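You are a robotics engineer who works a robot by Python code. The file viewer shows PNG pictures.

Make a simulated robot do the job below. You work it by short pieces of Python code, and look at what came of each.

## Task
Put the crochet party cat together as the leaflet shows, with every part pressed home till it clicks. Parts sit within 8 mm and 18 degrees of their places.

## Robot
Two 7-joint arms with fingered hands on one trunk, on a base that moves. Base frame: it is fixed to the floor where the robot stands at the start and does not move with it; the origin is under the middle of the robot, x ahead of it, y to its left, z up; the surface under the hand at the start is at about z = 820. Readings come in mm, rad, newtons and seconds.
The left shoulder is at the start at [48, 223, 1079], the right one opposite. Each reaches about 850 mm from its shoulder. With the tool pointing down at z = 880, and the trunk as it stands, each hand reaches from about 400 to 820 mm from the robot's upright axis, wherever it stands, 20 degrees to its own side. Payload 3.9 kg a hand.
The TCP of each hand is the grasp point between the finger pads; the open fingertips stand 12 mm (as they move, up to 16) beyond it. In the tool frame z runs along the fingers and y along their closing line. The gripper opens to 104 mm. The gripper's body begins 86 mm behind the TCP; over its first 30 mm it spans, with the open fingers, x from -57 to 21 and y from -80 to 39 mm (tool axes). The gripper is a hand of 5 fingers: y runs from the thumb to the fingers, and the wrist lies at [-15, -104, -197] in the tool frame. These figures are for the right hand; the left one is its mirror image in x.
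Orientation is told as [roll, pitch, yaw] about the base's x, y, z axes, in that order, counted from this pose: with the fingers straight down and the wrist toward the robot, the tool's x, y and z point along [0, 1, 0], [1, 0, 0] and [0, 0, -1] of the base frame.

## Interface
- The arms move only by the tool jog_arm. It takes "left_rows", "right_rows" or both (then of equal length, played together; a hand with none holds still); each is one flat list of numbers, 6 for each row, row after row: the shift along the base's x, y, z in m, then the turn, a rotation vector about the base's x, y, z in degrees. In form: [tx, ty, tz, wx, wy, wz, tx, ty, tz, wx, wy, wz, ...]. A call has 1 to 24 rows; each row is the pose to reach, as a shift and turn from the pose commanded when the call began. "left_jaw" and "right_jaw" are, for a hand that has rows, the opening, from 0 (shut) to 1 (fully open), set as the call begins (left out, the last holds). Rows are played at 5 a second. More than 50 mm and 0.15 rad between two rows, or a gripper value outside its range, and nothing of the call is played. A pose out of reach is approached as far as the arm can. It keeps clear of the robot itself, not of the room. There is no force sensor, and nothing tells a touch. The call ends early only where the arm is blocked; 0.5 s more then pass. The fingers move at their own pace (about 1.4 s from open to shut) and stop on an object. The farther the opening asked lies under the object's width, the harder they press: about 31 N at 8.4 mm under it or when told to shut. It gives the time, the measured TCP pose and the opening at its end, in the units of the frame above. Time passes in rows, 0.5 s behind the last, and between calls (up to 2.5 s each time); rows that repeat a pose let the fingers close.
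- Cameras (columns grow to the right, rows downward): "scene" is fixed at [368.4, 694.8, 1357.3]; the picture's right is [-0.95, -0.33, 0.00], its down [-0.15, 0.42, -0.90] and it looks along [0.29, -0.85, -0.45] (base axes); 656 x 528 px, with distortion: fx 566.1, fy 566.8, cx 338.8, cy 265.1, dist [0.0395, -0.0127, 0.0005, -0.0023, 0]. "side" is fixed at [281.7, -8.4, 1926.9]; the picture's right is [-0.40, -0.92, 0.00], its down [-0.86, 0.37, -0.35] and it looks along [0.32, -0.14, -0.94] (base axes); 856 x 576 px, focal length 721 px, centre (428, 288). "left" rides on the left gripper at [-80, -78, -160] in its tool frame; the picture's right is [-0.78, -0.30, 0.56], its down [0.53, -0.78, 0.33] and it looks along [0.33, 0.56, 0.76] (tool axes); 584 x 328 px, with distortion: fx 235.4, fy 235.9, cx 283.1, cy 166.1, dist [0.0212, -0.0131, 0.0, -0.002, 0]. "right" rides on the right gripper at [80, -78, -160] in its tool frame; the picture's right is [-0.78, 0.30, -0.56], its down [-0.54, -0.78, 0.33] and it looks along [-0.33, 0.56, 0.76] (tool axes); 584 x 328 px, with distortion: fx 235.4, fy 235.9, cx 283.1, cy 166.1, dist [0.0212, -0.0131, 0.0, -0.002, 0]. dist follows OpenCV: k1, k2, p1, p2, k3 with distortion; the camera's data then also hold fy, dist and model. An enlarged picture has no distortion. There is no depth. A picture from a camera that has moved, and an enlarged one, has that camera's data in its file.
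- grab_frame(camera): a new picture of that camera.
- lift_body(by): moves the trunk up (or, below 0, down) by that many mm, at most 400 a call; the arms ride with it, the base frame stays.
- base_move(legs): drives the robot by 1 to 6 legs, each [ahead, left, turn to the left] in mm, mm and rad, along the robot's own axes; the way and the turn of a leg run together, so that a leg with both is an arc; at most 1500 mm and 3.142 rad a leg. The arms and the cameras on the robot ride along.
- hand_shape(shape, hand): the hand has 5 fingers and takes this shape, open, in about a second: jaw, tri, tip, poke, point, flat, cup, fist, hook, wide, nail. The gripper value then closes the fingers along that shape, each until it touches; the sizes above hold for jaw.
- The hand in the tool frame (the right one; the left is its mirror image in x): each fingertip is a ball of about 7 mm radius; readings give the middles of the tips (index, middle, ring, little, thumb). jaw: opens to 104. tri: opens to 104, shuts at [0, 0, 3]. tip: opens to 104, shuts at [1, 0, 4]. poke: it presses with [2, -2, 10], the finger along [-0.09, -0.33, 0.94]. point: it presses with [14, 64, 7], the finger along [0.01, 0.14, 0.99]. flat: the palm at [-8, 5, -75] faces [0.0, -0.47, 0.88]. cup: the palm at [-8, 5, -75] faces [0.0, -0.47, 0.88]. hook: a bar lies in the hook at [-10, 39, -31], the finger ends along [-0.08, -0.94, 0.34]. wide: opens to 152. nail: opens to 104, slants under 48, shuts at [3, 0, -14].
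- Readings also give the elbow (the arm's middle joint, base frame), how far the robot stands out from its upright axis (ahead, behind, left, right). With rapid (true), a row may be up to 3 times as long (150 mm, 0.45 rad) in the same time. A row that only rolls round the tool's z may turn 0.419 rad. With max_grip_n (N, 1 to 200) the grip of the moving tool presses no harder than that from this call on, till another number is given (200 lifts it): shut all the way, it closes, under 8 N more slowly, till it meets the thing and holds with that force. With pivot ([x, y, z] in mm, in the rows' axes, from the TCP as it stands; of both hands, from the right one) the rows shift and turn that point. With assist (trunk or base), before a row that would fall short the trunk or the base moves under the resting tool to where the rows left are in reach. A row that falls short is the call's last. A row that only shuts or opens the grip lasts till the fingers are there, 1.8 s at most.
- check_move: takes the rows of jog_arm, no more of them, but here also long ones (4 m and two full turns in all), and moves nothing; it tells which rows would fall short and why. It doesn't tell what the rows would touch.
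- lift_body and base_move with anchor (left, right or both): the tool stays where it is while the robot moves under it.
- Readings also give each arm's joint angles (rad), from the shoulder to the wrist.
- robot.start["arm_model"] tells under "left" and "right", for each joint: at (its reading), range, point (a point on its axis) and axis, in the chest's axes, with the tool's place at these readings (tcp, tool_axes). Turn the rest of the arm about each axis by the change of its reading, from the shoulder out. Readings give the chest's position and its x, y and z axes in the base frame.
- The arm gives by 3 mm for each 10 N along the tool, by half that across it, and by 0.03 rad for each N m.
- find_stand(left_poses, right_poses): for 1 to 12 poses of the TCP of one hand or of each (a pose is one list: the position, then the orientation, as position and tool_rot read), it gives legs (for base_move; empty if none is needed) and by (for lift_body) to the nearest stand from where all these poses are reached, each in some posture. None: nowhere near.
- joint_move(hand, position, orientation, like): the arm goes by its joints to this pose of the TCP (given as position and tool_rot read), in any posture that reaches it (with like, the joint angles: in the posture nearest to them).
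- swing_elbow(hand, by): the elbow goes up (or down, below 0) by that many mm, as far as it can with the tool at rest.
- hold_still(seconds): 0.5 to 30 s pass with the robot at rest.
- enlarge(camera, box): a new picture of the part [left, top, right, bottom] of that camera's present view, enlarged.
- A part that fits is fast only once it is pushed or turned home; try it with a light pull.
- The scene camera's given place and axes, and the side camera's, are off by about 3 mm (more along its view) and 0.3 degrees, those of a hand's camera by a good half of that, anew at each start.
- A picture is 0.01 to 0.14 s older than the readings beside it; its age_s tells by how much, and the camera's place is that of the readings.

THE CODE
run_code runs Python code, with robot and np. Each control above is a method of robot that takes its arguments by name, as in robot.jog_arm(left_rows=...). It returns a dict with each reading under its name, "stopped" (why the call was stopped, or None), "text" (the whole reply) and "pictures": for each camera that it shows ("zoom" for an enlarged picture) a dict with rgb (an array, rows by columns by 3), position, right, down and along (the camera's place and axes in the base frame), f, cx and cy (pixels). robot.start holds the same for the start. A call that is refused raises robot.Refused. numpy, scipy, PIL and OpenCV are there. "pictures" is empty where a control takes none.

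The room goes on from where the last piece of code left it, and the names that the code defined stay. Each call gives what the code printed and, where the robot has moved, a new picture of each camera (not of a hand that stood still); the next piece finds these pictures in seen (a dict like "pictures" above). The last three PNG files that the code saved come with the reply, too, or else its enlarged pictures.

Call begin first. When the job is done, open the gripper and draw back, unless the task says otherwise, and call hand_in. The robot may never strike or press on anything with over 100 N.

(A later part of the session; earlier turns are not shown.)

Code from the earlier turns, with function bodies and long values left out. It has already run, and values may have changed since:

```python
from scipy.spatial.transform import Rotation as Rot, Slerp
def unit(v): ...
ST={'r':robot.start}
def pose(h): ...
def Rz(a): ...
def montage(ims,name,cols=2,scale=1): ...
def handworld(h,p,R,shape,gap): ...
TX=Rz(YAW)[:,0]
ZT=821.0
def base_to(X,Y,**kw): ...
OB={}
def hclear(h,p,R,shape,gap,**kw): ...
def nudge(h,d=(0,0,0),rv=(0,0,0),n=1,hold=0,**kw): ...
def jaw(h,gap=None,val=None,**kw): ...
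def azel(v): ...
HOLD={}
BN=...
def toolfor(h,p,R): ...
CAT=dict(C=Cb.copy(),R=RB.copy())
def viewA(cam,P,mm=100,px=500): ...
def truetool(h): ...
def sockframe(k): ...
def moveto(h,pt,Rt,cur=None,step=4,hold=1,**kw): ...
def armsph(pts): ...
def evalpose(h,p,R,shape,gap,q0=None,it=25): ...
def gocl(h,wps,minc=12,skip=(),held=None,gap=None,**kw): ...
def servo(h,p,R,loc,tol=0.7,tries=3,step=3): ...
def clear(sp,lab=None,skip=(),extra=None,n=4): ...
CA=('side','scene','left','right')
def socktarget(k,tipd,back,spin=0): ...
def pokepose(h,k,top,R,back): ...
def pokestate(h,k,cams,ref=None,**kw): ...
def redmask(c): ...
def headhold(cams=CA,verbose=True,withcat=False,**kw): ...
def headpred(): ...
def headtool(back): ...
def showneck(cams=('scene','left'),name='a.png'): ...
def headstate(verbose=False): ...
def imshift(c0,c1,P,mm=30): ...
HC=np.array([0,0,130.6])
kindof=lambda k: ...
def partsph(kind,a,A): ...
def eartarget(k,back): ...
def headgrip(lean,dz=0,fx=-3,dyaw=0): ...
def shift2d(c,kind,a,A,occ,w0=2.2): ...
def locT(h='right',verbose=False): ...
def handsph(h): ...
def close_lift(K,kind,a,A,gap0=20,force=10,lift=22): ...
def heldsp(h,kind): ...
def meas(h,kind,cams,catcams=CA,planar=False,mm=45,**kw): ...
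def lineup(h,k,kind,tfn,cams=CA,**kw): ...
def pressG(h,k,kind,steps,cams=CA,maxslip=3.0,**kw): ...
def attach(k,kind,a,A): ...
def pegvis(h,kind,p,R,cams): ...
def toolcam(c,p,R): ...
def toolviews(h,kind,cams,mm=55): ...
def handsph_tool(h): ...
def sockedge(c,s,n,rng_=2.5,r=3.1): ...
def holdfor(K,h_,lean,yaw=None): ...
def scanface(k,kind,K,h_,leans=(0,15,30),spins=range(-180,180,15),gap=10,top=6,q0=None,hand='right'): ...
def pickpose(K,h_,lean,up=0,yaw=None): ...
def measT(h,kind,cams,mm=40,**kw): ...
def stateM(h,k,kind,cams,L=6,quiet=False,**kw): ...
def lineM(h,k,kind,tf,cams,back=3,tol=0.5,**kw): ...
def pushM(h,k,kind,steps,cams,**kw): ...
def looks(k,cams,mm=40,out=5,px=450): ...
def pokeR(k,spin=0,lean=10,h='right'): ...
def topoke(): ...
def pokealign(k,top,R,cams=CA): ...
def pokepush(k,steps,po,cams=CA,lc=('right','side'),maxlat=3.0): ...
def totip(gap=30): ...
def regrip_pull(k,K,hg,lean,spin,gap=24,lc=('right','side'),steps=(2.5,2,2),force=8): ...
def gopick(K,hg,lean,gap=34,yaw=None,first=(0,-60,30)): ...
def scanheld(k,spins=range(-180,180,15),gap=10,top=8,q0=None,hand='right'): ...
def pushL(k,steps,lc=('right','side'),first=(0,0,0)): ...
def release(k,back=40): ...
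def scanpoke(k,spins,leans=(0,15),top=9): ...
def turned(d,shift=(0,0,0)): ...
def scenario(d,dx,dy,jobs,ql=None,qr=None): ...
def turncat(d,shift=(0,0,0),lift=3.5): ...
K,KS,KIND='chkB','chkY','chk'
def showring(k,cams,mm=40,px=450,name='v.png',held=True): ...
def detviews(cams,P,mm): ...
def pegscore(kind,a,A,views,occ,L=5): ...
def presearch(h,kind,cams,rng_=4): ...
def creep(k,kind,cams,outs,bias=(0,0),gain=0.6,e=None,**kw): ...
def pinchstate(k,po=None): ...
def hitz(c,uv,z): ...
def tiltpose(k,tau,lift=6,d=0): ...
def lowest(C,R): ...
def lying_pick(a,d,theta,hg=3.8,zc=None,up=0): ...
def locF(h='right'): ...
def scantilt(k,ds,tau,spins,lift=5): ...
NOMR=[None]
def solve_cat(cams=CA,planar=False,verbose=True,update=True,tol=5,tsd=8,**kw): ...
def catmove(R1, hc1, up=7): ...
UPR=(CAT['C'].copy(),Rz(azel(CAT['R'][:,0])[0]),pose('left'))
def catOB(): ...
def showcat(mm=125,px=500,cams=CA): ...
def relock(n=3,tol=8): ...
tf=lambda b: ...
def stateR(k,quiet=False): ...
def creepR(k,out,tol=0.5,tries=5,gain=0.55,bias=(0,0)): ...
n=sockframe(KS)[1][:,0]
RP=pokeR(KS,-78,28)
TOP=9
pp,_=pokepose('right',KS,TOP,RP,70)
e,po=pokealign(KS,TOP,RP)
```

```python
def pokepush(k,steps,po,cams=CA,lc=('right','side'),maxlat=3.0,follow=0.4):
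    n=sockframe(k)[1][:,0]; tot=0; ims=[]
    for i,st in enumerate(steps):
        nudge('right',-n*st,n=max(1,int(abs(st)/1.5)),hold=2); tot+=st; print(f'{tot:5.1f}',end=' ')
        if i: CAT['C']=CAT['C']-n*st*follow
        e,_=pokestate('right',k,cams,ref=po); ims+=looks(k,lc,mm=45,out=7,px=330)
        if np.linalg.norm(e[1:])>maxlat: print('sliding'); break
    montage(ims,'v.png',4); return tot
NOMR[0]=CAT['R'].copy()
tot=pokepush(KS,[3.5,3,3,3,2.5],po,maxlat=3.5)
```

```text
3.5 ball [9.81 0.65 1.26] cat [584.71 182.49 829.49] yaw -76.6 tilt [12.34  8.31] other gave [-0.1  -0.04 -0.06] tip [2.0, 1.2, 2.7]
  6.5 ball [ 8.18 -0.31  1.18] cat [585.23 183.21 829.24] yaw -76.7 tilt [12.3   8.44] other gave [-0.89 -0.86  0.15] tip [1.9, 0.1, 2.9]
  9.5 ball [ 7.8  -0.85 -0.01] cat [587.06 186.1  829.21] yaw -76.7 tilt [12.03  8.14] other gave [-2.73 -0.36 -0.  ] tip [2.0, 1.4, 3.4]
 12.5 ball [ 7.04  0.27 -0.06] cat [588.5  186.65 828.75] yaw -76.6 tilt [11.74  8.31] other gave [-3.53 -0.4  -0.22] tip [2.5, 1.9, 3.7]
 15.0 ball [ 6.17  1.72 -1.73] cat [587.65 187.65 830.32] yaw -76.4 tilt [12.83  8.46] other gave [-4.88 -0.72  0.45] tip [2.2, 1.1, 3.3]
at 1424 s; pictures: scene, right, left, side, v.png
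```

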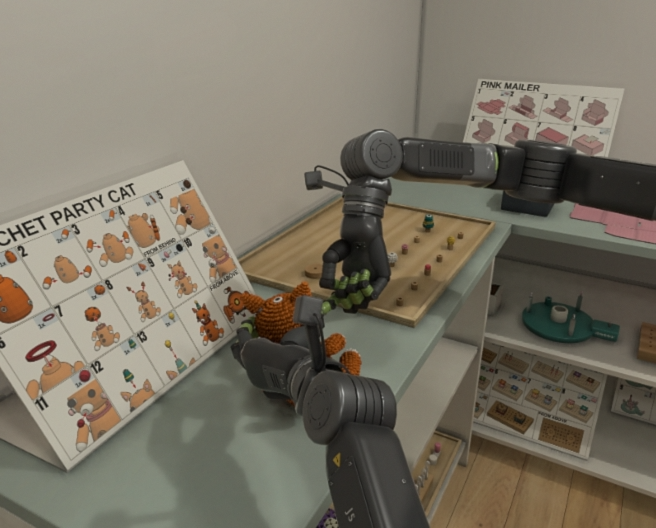

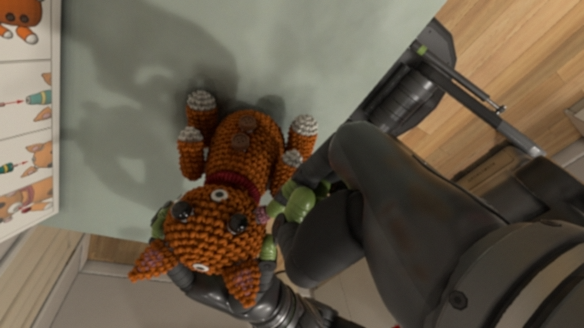

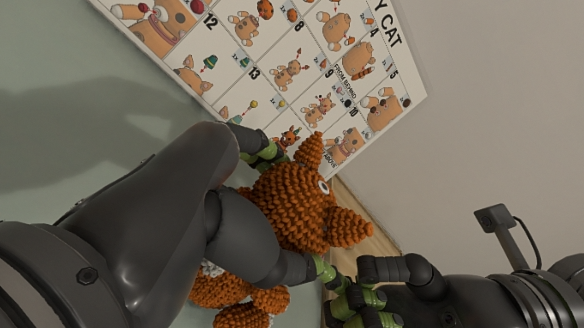

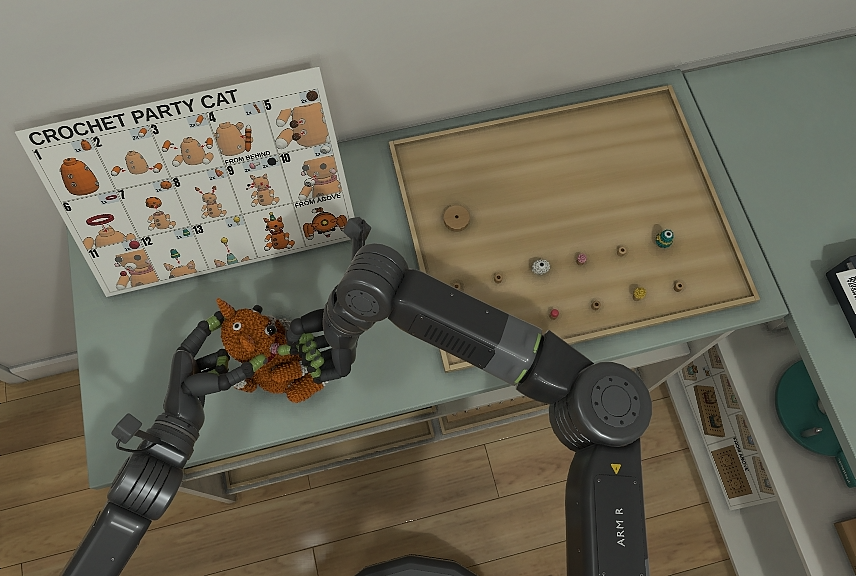

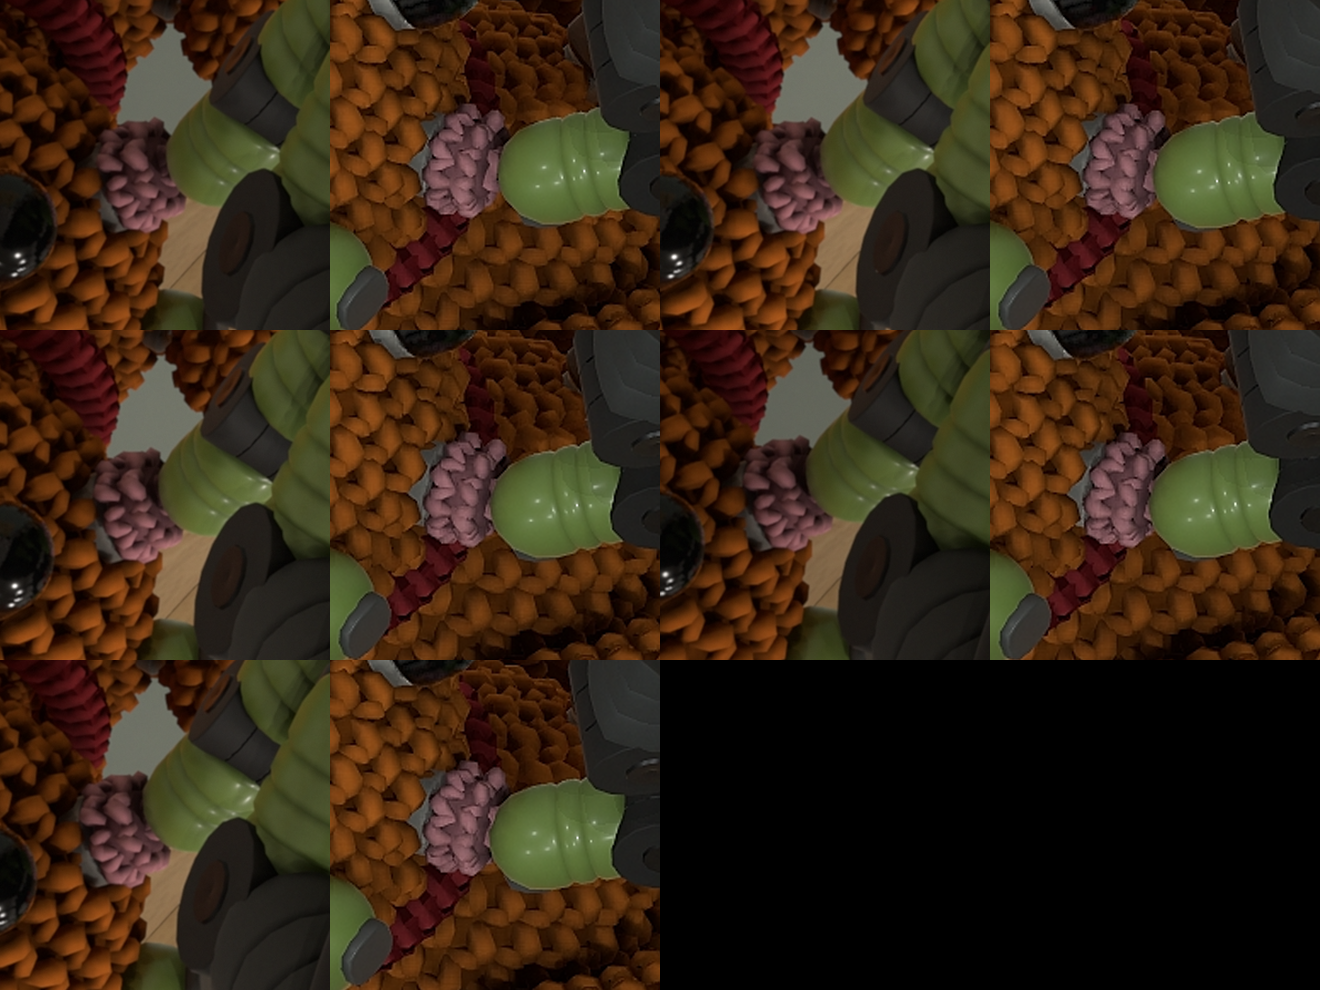

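```python
n=sockframe(KS)[1][:,0]
nudge('right',n*15,n=6); nudge('right',n*45+[0,0,25],n=4,hold=1)
CAT['C']=CAT['C']+n*5; relock(2); catOB()
totip(24)
def regrip_pull(k,K,hg,lean,spin,lc=('right','side'),steps=(2.5,2,2),force=8,kind='chk'):
    HOLD['right']=holdfor(K,hg,lean); tf=lambda b:toolfor('right',*socktarget(k,9.3,-9.2+b,spin))
    solve_cat(CA,verbose=False); gocl('right',[tf(45),tf(22)],minc=5,quiet=True)
    def loc(h): solve_cat(CA,verbose=False); return truetool(h)
    loc('right'); servo('right',*tf(9),loc,tol=1.0,tries=2); servo('right',*tf(0),loc,tol=1.2,tries=1)
    ims=looks(k,lc,mm=45,out=7,px=330)
    jaw('right',gap=8,max_grip_n=5); jaw('right',val=0,max_grip_n=force)
    loc('right'); h0=CAT['C']+CAT['R']@HC; p0=truetool('right')[0]; l0=truetool('left')[0]; n=sockframe(k)[1][:,0]; ims+=looks(k,lc,mm=45,out=7,px=330)
    for st in steps:
        nudge('right',n*st,n=2,hold=2); p,R=loc('right'); ims+=looks(k,lc,mm=45,out=7,px=330)
        print('hand',round((p-p0)@n,1),'head',round((CAT['C']+CAT['R']@HC-h0)@n,1),'left hand',round((truetool('left')[0]-l0)@n,1),'gap',ST['r']['right_finger_gap'])
    montage(ims,'v.png',4); return n
n=regrip_pull(KS,K,4.8,42,-58,steps=(2,1.5,1.5))
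```

```text
obj 0 [606.14  80.65 830.2 ] yaw -75.4 tilt [12.39  9.87] moved [-1.17 -5.19 -0.66] {'side': ['hat', 'eyeNc'], 'scene': ['hat'], 'left': ['hat'], 'right': ['hat', 'muz', 'eyeYc', 'eyeNc']}
rms 0.29
obj 0 [607.2   83.69 829.23] yaw -76.9 tilt [12.    8.75] moved [ 1.06  3.04 -0.97] {'side': ['hat', 'eyeYc', 'eyeNc'], 'scene': ['hat'], 'left': ['hat'], 'right': ['hat', 'muz', 'eyeYc', 'eyeNc']}
rms 0.05
open clear [(47.1, 'body', 'itip')]
right gap 23.7 [[-0.5, 18.4, 4.2], [-8.6, -4.0, -46.4], [-25.0, -6.6, -55.1], [-36.0, -7.7, -62.2], [0.5, -18.9, 3.3]]
clear [(15.9, 'body', 'itip', 6), (25.6, 'other', 'ttip', 6), (109.8, 'table', 'i', 6)]
servo right err(tool) [-0.14 -0.27  0.66]
servo right err(tool) [0.28 0.05 1.01]
right gap 11.0 [[1.9, 12.8, 4.0], [-8.7, -4.1, -51.3], [-25.3, -7.1, -59.0], [-36.3, -6.7, -66.1], [0.1, -13.3, 3.6]]
right gap 10.0 [[1.9, 12.8, 4.0], [-8.2, -3.4, -57.7], [-24.8, -5.4, -63.3], [-36.9, -5.9, -70.3], [0.7, -11.7, 2.4]]
hand 1.1 head 0.6 left hand 0.5 gap 9.1
hand 2.2 head 1.0 left hand 0.7 gap 11.2
hand 4.3 head 0.6 left hand 0.3 gap 11.9
at 1441 s; pictures: scene, right, left, side, v.png
```

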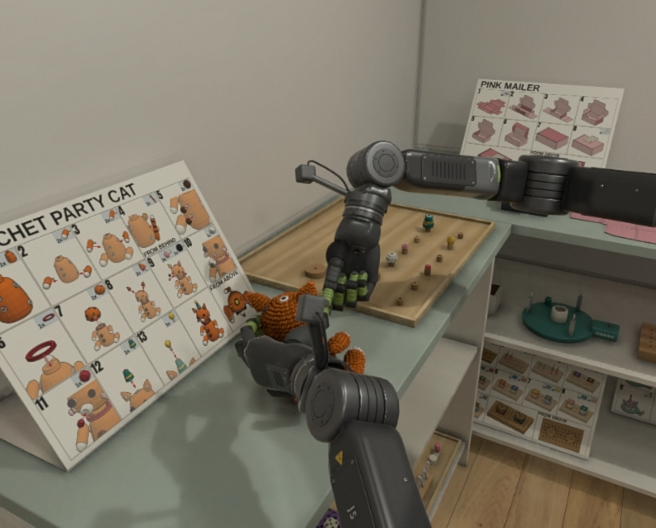

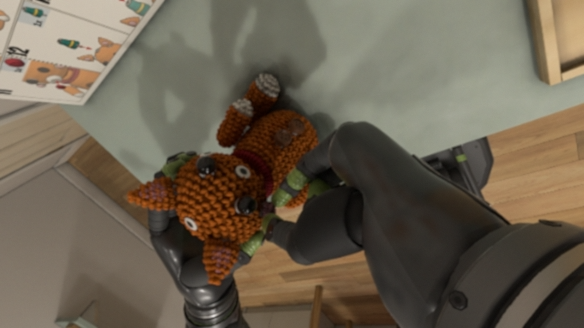

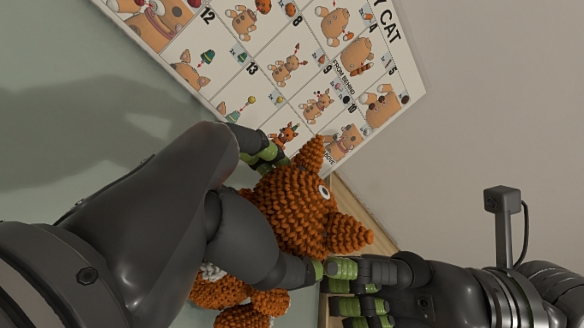

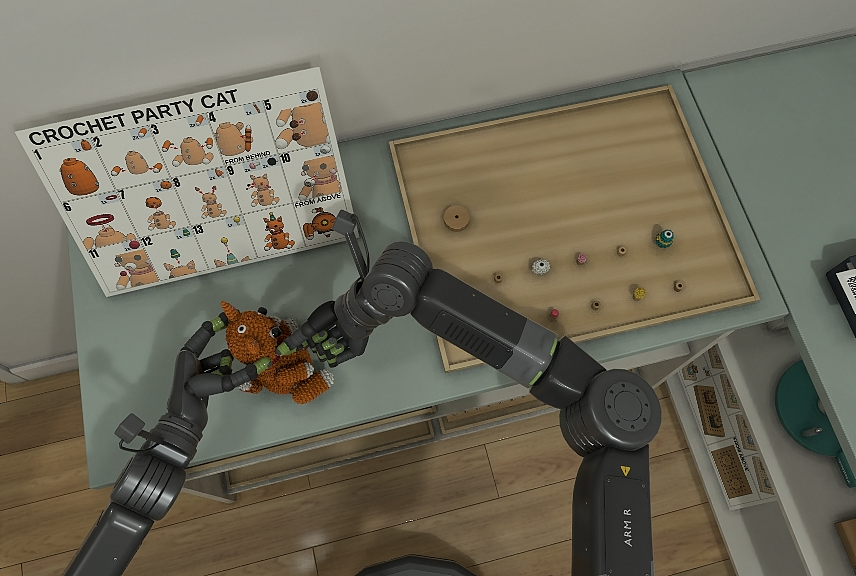

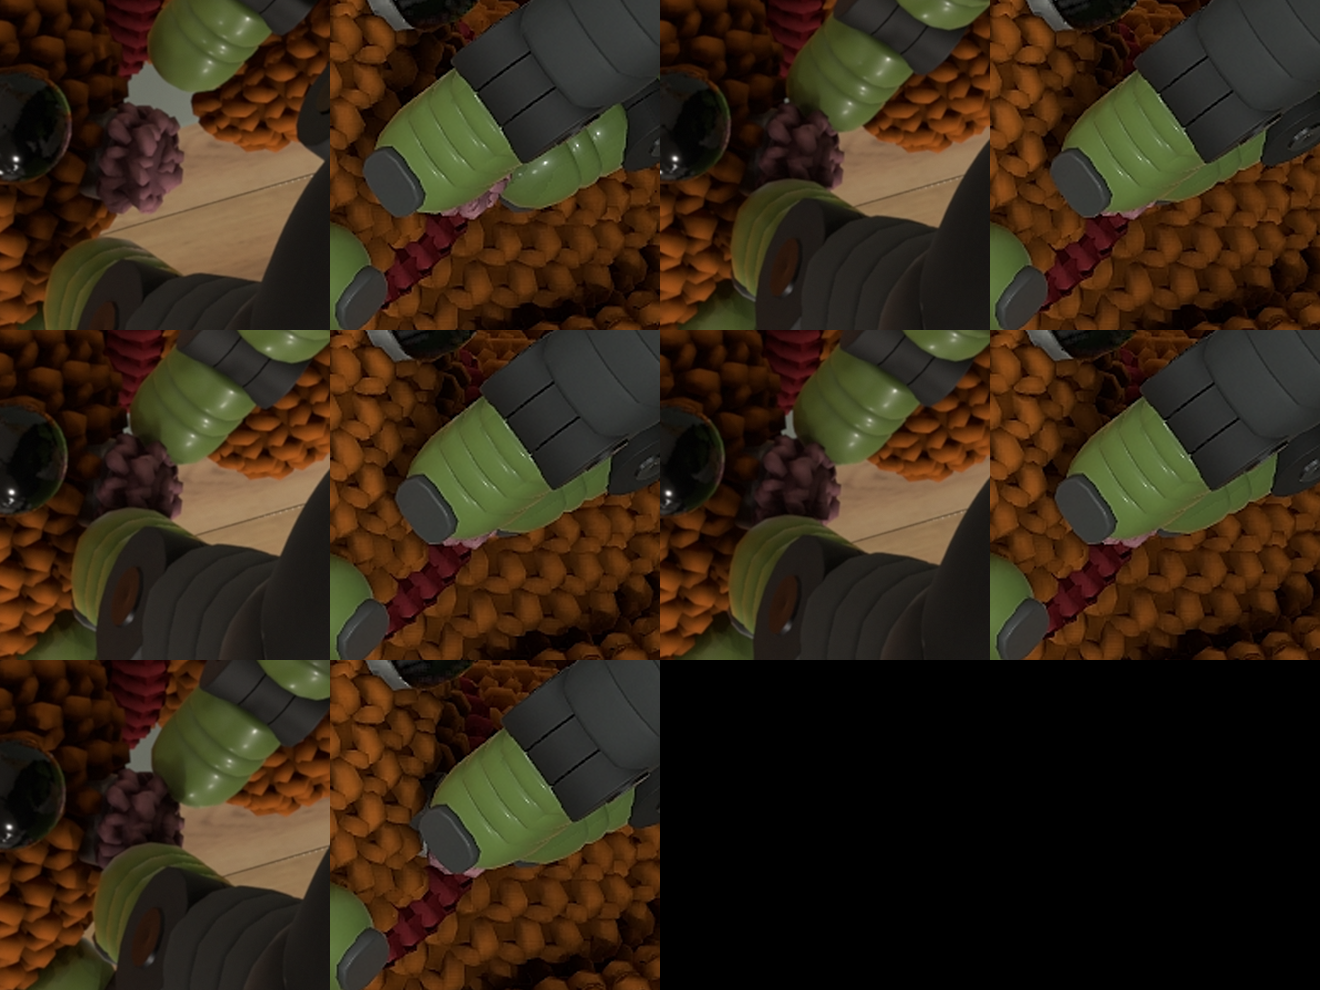

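```python
jaw('right',gap=22,max_grip_n=10); nudge('right',n*12,n=4); nudge('right',n*30,n=3)
p0,Ra=pose('right'); gocl('right',[(p0+np.array([0,-70,40.]),Ra)])
relock(2); attach(KS,'chk',*socktarget(KS,9.3,-9)); print(lowest(CAT['C'],CAT['R']))
pl,Rl=pose('left'); hc=CAT['C']+CAT['R']@HC; print('head in left tool',Rl.T@(hc-pl),'up in tool',Rl.T@CAT['R'][:,2],'front',Rl.T@CAT['R'][:,0], 'gap',ST['r']['left_finger_gap'])
ph,Rh=headgrip(72,dz=0.5); print('nominal',(UPR[2][1]).T@(UPR[0]+UPR[1]@HC-UPR[2][0]),UPR[2][1].T@UPR[1][:,2])
```

```text
right gap 23.9 [[1.1, 17.3, 3.5], [-7.6, -4.2, -49.7], [-24.7, -6.9, -58.4], [-36.4, -7.4, -64.1], [-0.1, -18.0, 2.3]]
clear [(44.9, 'body', 'itip', 0), (62.0, 'other', 'ttip', 0), (122.3, 'table', 'i', 0)]
right at [ 575.6  -37.4 1005.8] err [-0.4  0.4  0.7] [-0.06 -0.02 -0.12] gap 23.0 q [ 1.59  0.65 -1.21  1.37  1.95 -1.45  1.98]
obj 0 [606.05  85.4  829.83] yaw -76.8 tilt [12.45  7.85] moved [-0.28  2.23 -0.53] {'side': ['hat', 'eyeYc', 'eyeNc'], 'scene': ['hat'], 'left': ['hat'], 'right': ['hat', 'muz', 'eyeYc', 'eyeNc']}
rms 0.05
obj 0 [605.86  85.49 829.87] yaw -76.6 tilt [12.53  7.82] moved [-0.19  0.09  0.04] {'side': ['hat', 'eyeYc', 'eyeNc'], 'scene': ['hat'], 'left': ['hat'], 'right': ['hat', 'muz', 'eyeYc', 'eyeNc']}
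rms 0.05
(np.float64(-1.2), array([38., 58., 17.]), np.float64(15.5))
head in left tool [1.84 0.4  6.96] up in tool [-0.99 -0.02 -0.17] front [-0.17 -0.01  0.99] gap 75.9
nominal [0.25 2.3  4.5 ] [-0.95  0.   -0.31]
at 1447 s; pictures: scene, right, side, 5612_zoom.png, 5613_zoom.png, 5614_zoom.png
```

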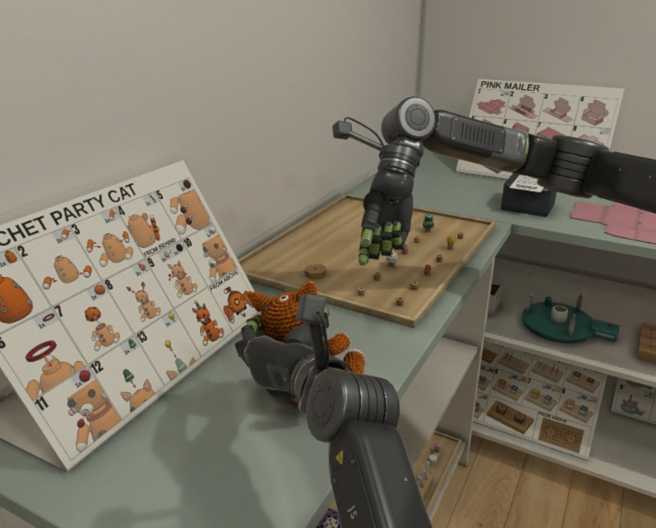

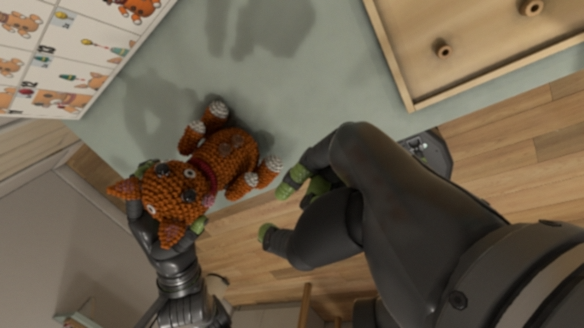

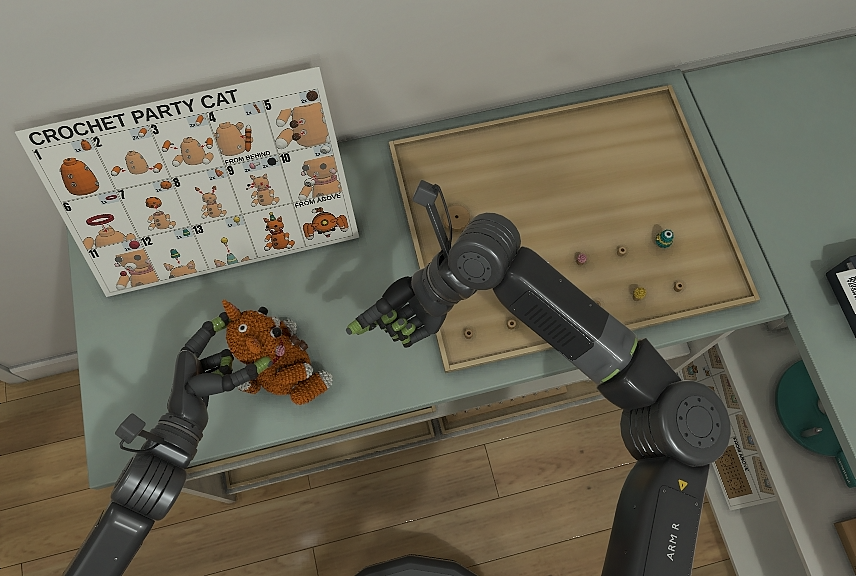

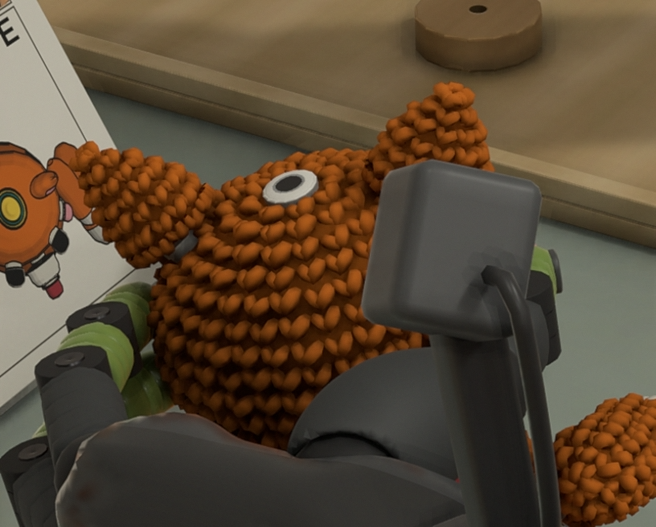

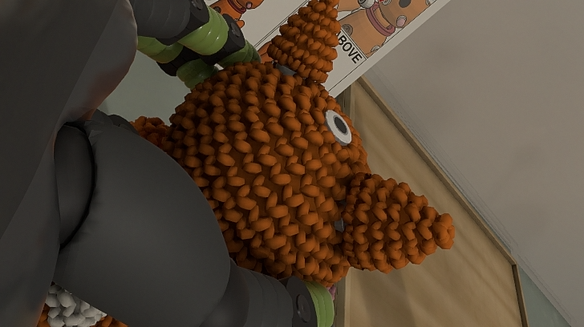

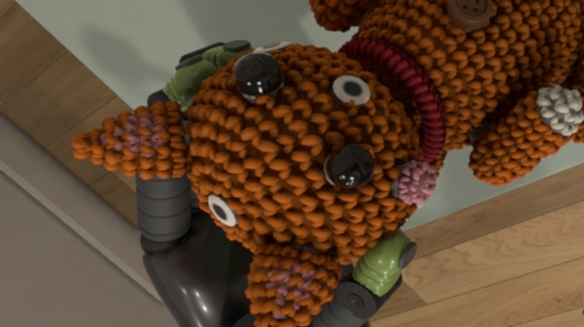

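```python
R1=Rz(-95); catmove(R1,np.array([637,104,ZT+HC[2]+0.2]),up=8); relock(2); print(lowest(CAT['C'],CAT['R']))
P=CAT['C']+CAT['R']@np.array([15,0,90.]); montage([viewA(c,P,220,600) for c in ('scene','right')],'v.png',2)
```

```text
[(85.9, 'table', 'curl', 0), (122.8, 'other', 'ttip', 0), (167.4, 'leaflet', 'mtip', 5)] every row is in reach
left at [637.6 110.6 962.4] err [-0.4  -0.05  0.21] [-0.03  0.04  0.5 ] gap 74.5 q [ 1.58  0.91 -1.78  1.71  1.19  0.13  1.76]
obj 0 [636.48 105.72 821.61] yaw -95.8 tilt [-0.14 -0.84] moved [-0.52  1.72  0.41] {'side': ['hat', 'eyeYc', 'eyeNc'], 'scene': ['hat'], 'left': ['hat'], 'right': ['hat', 'muz', 'chkN', 'eyeYc', 'eyeNc']}
rms 0.07
obj 0 [636.5  105.61 821.59] yaw -95.8 tilt [-0.13 -0.81] moved [ 0.01 -0.11 -0.01] {'side': ['hat', 'eyeYc', 'eyeNc'], 'scene': ['hat'], 'left': ['hat'], 'right': ['hat', 'muz', 'chkN', 'eyeYc', 'eyeNc']}
rms 0.06
(np.float64(-1.2), array([38., 41., 14.]), np.float64(15.5))
at 1453 s; pictures: scene, left, side, v.png
```

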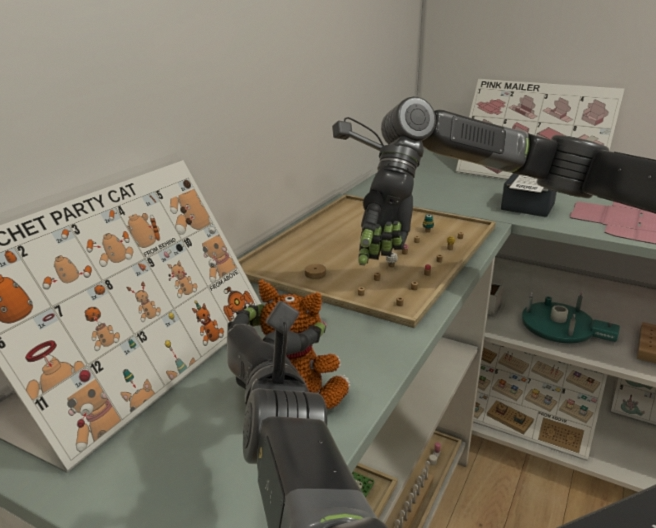

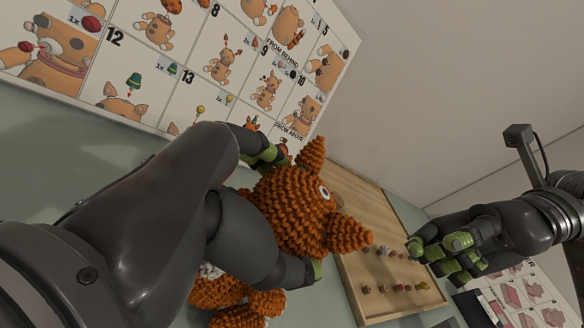

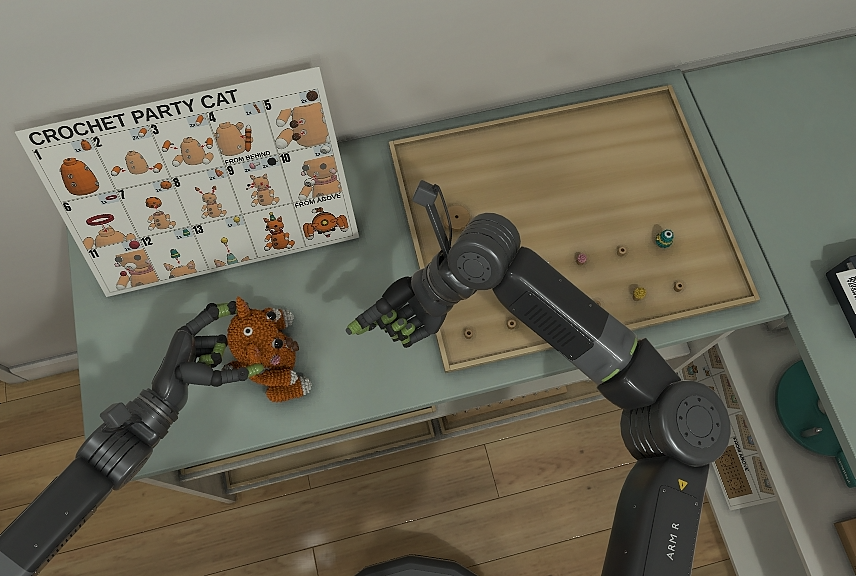

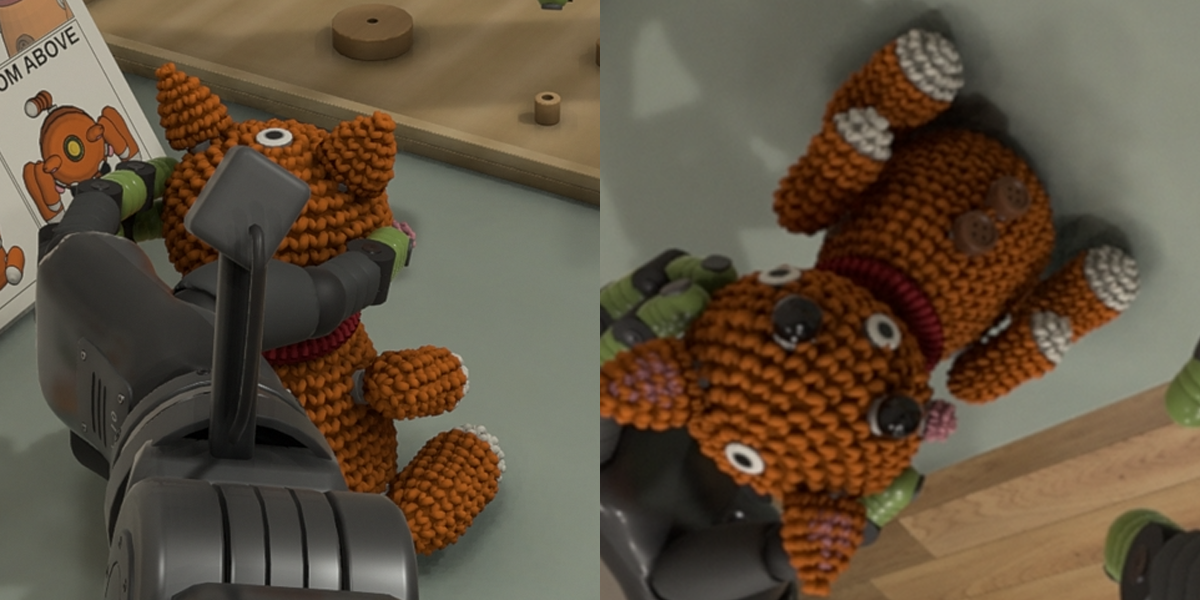

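```python
NOMR[0]=None; solve_cat(CA); catOB()
def scenN(front,tau,dx,dyaw=8,lean=35,spins=(-75,-60,-45),pokes=((-60,10),(-30,10))):
    old=dict(CAT); oldOB=OB['body'].copy(); sh=TX*dx; CAT.update(C=CAT['C']+sh,R=Rz(front)); pl,Rl=headgrip(72,dz=0.5,dyaw=dyaw)
    hc=CAT['C']+CAT['R']@HC; n=CAT['R']@BN['chkN']; u=unit(np.cross(n*[1,1,0],[0,0,1.])); Q=Rot.from_rotvec(u*np.radians(tau)).as_matrix(); up=np.array([0,0,5.])
    CAT.update(C=hc+up+Q@(CAT['C']-hc),R=Q@CAT['R']); pl,Rl=hc+up+Q@(pl-hc),Q@Rl; catOB()
    q,e,m,pts=evalpose('left',pl,Rl,'tri',74,q0=ST['r']['left_joint angles']); print(f'front {front} dx {dx} left {m if e<1 else -1:.2f}',q.round(1),hclear('left',pl-sh,Rl,'tri',74,skip=('body',),n=1),clear(armsph(pts)-np.r_[sh,0],skip=('body',),n=1),lowest(CAT['C'],CAT['R'])[0])
    lsp=handworld('left',pl,Rl,'tri',74)[0]; t,Qh=holdfor('chkA',3.6,lean); s=''
    for mode,lst in (('ins',spins),('poke',pokes)):
        for sp in lst:
            if mode=='poke': pt,Rt=pokepose('right','chkN',9,pokeR('chkN',*sp),0)
            else: a,A=socktarget('chkN',9.3,-7,sp); Rt=A@Qh.T; pt=a-Rt@t
            q,e,m,pts=evalpose('right',pt,Rt,'tip',10,it=20); s2,l=handworld('right',pt,Rt,'tip',0 if mode=='poke' else 22); co=(np.linalg.norm(s2[:,None,:3]-lsp[None,:,:3],axis=2)-s2[:,None,3]-lsp[None,:,3]).min()
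            c=clear(np.vstack([s2,armsph(pts)])-np.r_[sh,0],skip=('body',),n=1)[0]
            s+=f' {mode}[{sp}: {m if e<1 else -1:.2f} o{co:.0f} {c[1]} {c[0]:.0f}]'
    print('   ',s); CAT.update(old); OB['body']=oldOB
for front in (-120,-130,-140):
    for dx in (-40,-70,-100): scenN(front,22,dx)
```

```text
obj 0 [636.61 104.89 821.63] yaw -95.9 tilt [-0.19 -0.55] moved [0.41 1.14 0.05] {'side': ['hat', 'eyeYc', 'eyeNc'], 'scene': ['hat'], 'left': ['hat'], 'right': ['hat', 'muz', 'chkN', 'eyeYc', 'eyeNc']}
rms 0.05
front -120 dx -40 left 0.77 [ 1.5  0.9 -1.8  1.5  0.7  0.7  2. ] [(55.8, 'table', 'wrist')] [(54.7, 'table', '')] 4.9
     ins[-75: -1.00 o18 leaflet 113] ins[-60: 0.24 o15 table 124] ins[-45: 0.55 o11 table 127] poke[(-60, 10): 0.82 o27 table 119] poke[(-30, 10): 0.94 o25 table 110]
front -120 dx -70 left 0.79 [ 1.4  0.9 -1.8  1.6  0.7  0.6  1.9] [(55.8, 'table', 'wrist')] [(54.7, 'table', '')] 4.9
     ins[-75: -1.00 o18 leaflet 113] ins[-60: 0.40 o15 table 124] ins[-45: 0.58 o11 table 127] poke[(-60, 10): 0.83 o27 table 119] poke[(-30, 10): 0.80 o25 table 110]
front -120 dx -100 left 0.75 [ 1.4  1.  -1.8  1.8  0.8  0.6  1.9] [(55.8, 'table', 'wrist')] [(54.7, 'table', '')] 4.9
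     ins[-75: 0.34 o18 leaflet 113] ins[-60: 0.43 o15 table 124] ins[-45: 0.62 o11 table 127] poke[(-60, 10): 0.84 o27 table 119] poke[(-30, 10): 0.67 o25 table 110]
front -130 dx -40 left 0.71 [ 1.5  0.8 -1.9  1.3  0.5  0.9  2.2] [(55.8, 'table', 'wrist')] [(54.7, 'table', '')] 4.9
     ins[-75: -1.00 o18 table 119] ins[-60: 0.44 o15 table 124] ins[-45: 0.64 o11 table 127] poke[(-60, 10): 0.84 o27 table 119] poke[(-30, 10): 0.76 o25 table 110]
front -130 dx -70 left 0.72 [ 1.5  0.8 -1.8  1.5  0.6  0.8  2.2] [(55.8, 'table', 'wrist')] [(54.7, 'table', '')] 4.9
     ins[-75: 0.38 o18 table 119] ins[-60: 0.48 o15 table 124] ins[-45: 0.66 o11 table 127] poke[(-60, 10): 0.83 o27 table 119] poke[(-30, 10): 0.63 o25 table 110]
front -130 dx -100 left 0.73 [ 1.5  0.9 -1.8  1.6  0.6  0.8  2.1] [(55.8, 'table', 'wrist')] [(54.7, 'table', '')] 4.9
     ins[-75: 0.40 o18 table 119] ins[-60: 0.51 o15 table 124] ins[-45: 0.68 o11 table 127] poke[(-60, 10): 0.70 o27 table 119] poke[(-30, 10): 0.52 o25 table 110]
front -140 dx -40 left 0.61 [ 1.5  0.6 -1.9  1.1  0.4  1.1  2.4] [(55.8, 'table', 'wrist')] [(54.7, 'table', '')] 4.9
     ins[-75: 0.39 o18 table 119] ins[-60: 0.53 o15 table 124] ins[-45: 0.70 o11 table 127] poke[(-60, 10): 0.78 o27 table 119] poke[(-30, 10): 0.61 o25 table 110]
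front -140 dx -70 left 0.66 [ 1.5  0.7 -1.9  1.3  0.4  1.1  2.3] [(55.8, 'table', 'wrist')] [(54.7, 'table', '')] 4.9
     ins[-75: 0.40 o18 table 119] ins[-60: 0.56 o15 table 124] ins[-45: 0.71 o11 table 127] poke[(-60, 10): 0.70 o27 table 119] poke[(-30, 10): 0.50 o25 table 110]
front -140 dx -100 left 0.70 [ 1.5  0.8 -1.9  1.4  0.4  1.   2.3] [(55.8, 'table', 'wrist')] [(54.7, 'table', '')] 4.9
     ins[-75: 0.44 o18 table 119] ins[-60: 0.58 o15 table 124] ins[-45: 0.72 o11 table 127] poke[(-60, 10): 0.58 o27 table 119] poke[(-30, 10): 0.38 o25 table 100]
at 1453 s; pictures: 5633_zoom.png, 5634_zoom.png, 5635_zoom.png
```

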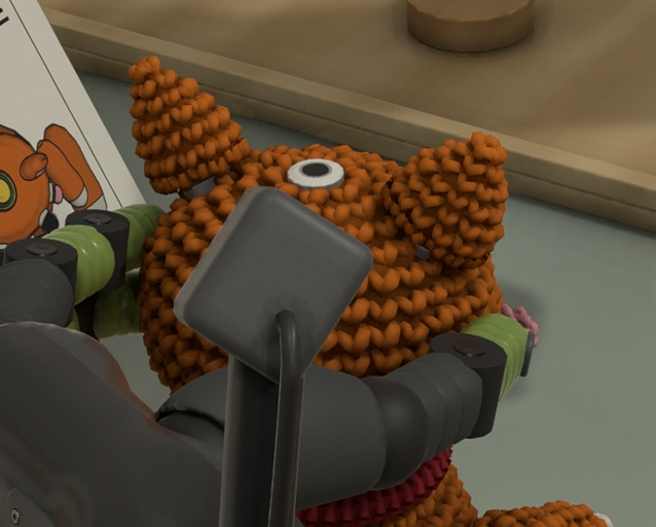

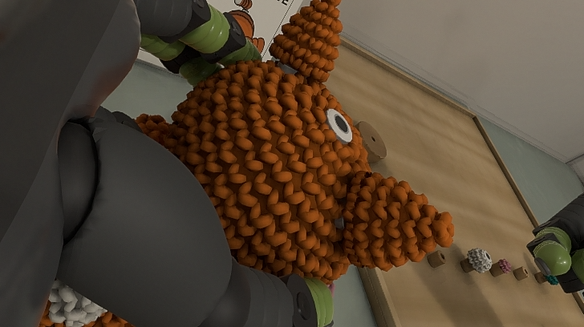

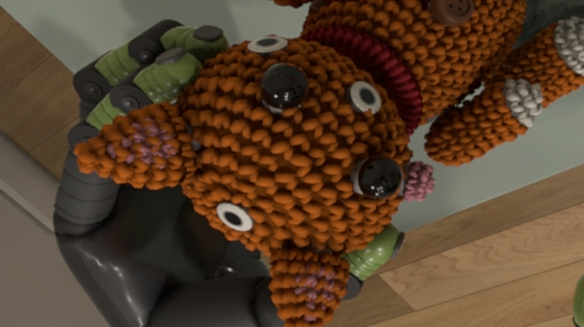

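```python
p0,Ra=pose('right'); gocl('right',[(p0+np.array([-40,-60,20.]),Ra)],quiet=True)
base_to(74,124,anchor='left'); print(ST['r']['stopped']); solve_cat(CA)
def leftregrip(lean=72,dz=0.5,dyaw=0,fx=-3,force=20):
    jaw('left',gap=80,max_grip_n=10); jaw('left',gap=90)
    solve_cat(CA); catOB(); ph,Rh=headgrip(lean,dz=dz,dyaw=dyaw,fx=fx)
    moveto('left',ph,Rh,step=3,hold=2)
    def loc(h): solve_cat(CA,verbose=False); return truetool(h)
    servo('left',*headgrip(lean,dz=dz,dyaw=dyaw,fx=fx),loc,tol=1.2,tries=1)
    jaw('left',gap=72,max_grip_n=5); jaw('left',val=0,max_grip_n=force); solve_cat(CA); catOB()
leftregrip(dyaw=6); showcat()
```

```text
clear [(123.1, 'body', 'itip', 0), (148.6, 'rim', 'curl', 0), (155.2, 'other', 'itip', 0)]
base (array([ 78.12, 130.71]), -0.157)
None
obj 0 [635.23 104.3  821.73] yaw -95.8 tilt [ 0.03 -0.29] moved [-0.94  0.65  0.1 ] {'side': ['hat', 'eyeYc', 'eyeNc'], 'scene': ['hat'], 'left': ['hat'], 'right': ['hat', 'muz', 'chkN', 'eyeYc', 'eyeNc']}
rms 0.06
left gap 80.2 [[-8.3, 47.7, 3.3], [9.6, 49.5, 4.1], [24.8, -4.9, -65.5], [37.3, -4.6, -69.9], [-0.4, -48.3, 3.9]]
left gap 89.5 [[-9.8, 52.6, 4.1], [7.8, 52.0, 3.7], [24.9, -7.1, -57.1], [35.4, -8.6, -64.3], [0.8, -53.5, 3.0]]
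obj 0 [636.58 104.62 821.02] yaw -96.3 tilt [ 0.12 -0.01] moved [ 1.29  1.   -0.7 ] {'side': ['hat', 'eyeYc', 'eyeNc'], 'scene': ['hat'], 'left': ['hat'], 'right': ['hat', 'muz', 'chkN', 'eyeYc', 'eyeNc']}
rms 0.17
servo left err(tool) [-0.56 -0.19  0.2 ]
left gap 77.5 [[-8.6, 47.0, 4.3], [9.1, 45.4, 2.9], [25.0, -7.2, -58.8], [35.9, -7.7, -64.1], [0.1, -47.0, 2.9]]
left gap 75.4 [[-8.7, 46.2, 3.3], [8.9, 44.7, 3.7], [25.3, -5.8, -63.1], [35.6, -6.9, -68.5], [-1.0, -46.2, 2.8]]
obj 0 [636.6  103.07 821.42] yaw -96.4 tilt [0.68 0.57] moved [-0.04 -1.49  0.33] {'side': ['hat', 'eyeYc', 'eyeNc'], 'scene': ['hat'], 'left': ['hat'], 'right': ['hat', 'muz', 'chkN', 'eyeYc', 'eyeNc']}
rms 0.15
at 1463 s; pictures: scene, right, left, side, v.png
```

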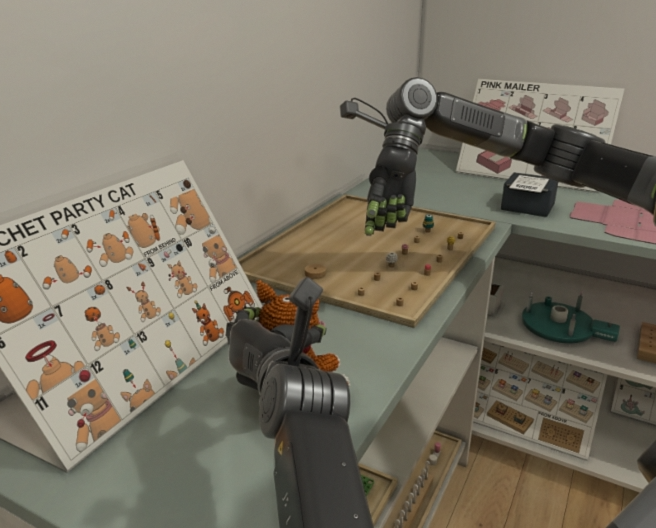

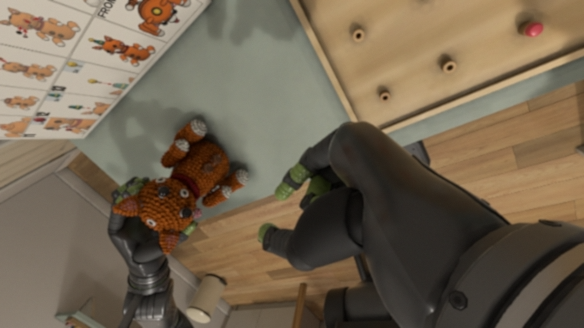

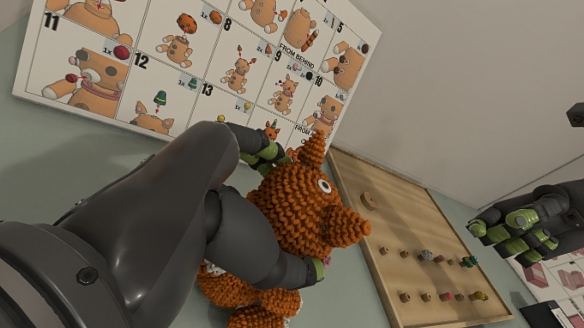

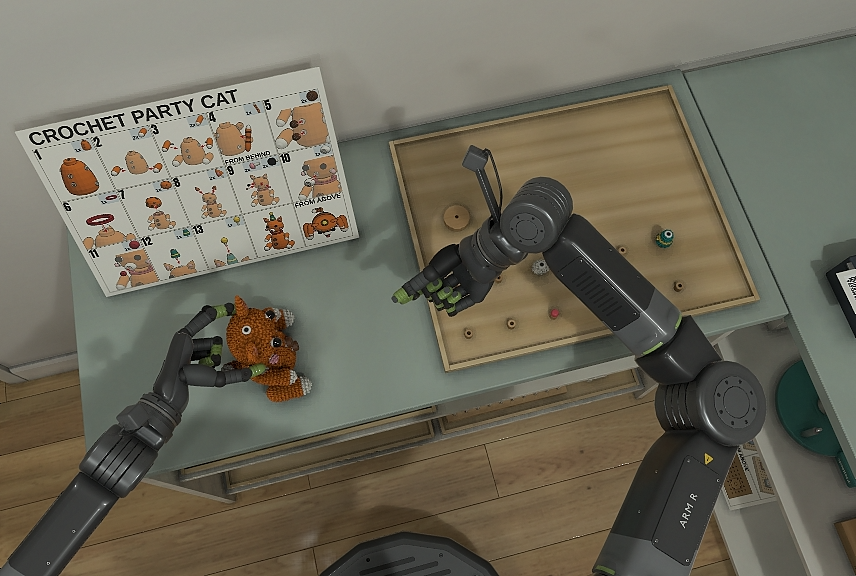

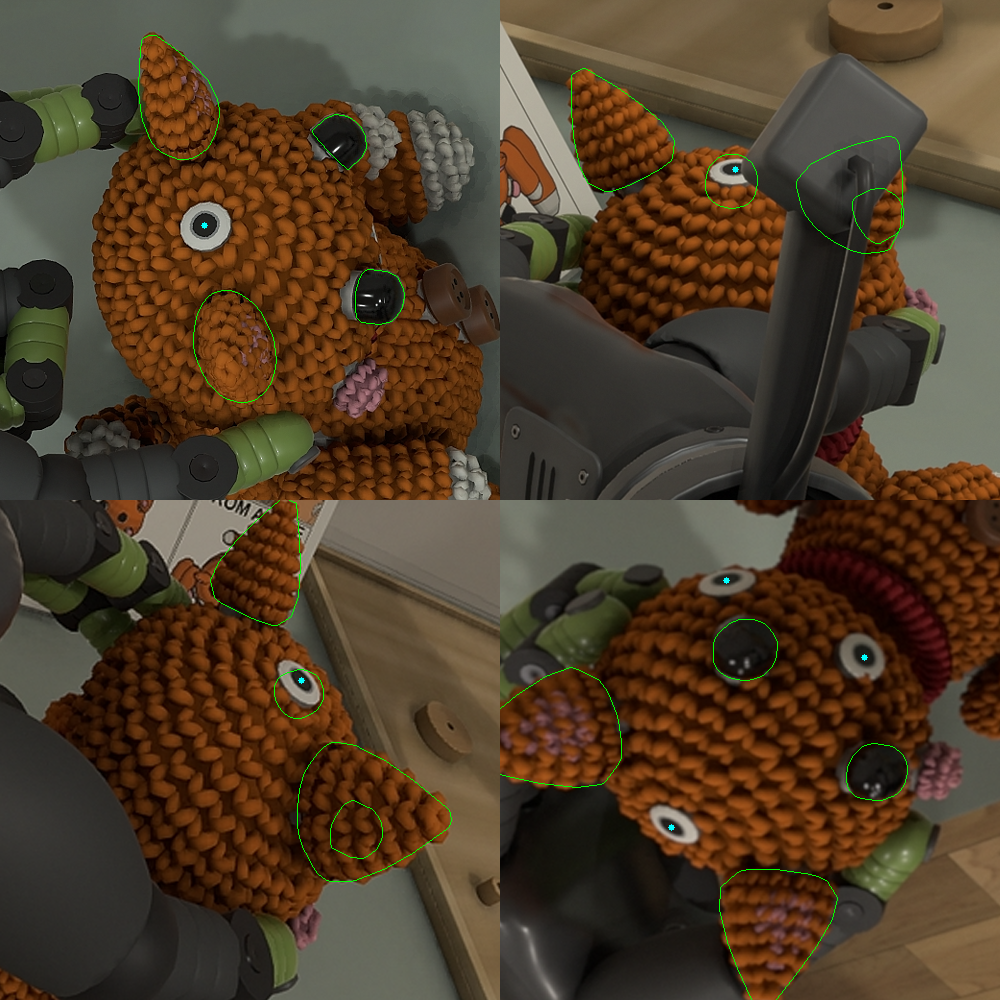

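```python
K,KS,KIND='chkA','chkN','chk'; HG=3.8; LEAN=43
scenN(-130,22,0,dyaw=6,lean=LEAN,spins=(-60,-45,-30))
gopick(K,HG,LEAN,first=(0,-20,0))
print(hclear('right',*pickpose(K,HG,LEAN,0),'tip',30,n=4))
```

```text
front -130 dx 0 left 0.69 [ 1.5  0.8 -1.9  1.3  0.5  0.9  2.2] [(56.3, 'table', 'wrist')] [(55.2, 'table', '')] 4.7
     ins[-60: 0.40 o13 table 124] ins[-45: 0.57 o10 table 127] ins[-30: 0.76 o8 table 131] poke[(-60, 10): 0.83 o25 table 118] poke[(-30, 10): 0.71 o24 table 110]
right gap 34.3 [[-0.8, 24.0, 4.5], [-8.1, -4.1, -48.6], [-25.2, -6.7, -55.1], [-36.4, -8.3, -61.9], [0.0, -24.9, 3.3]]
clear [(25.0, 'chkA', 'itip', 23), (40.2, 'tray', 'itip', 23), (46.7, 'table', 'itip', 23)]
right at [ 591.6 -412.2  874.5] err [ 0.87 -3.03  3.15] [-0.25 -0.25 -0.26] gap 34.3 q [ 1.69  1.03 -1.78  1.73  0.58 -1.37  0.67]
servo right err(tool) [-0.54 -1.7   0.36]
[(7.5, 'chkA', 'ttip'), (10.2, 'tray', 'itip'), (16.7, 'table', 'itip'), (32.2, 'muz', 'i')]
at 1473 s; pictures: scene, right, side, b.png
```

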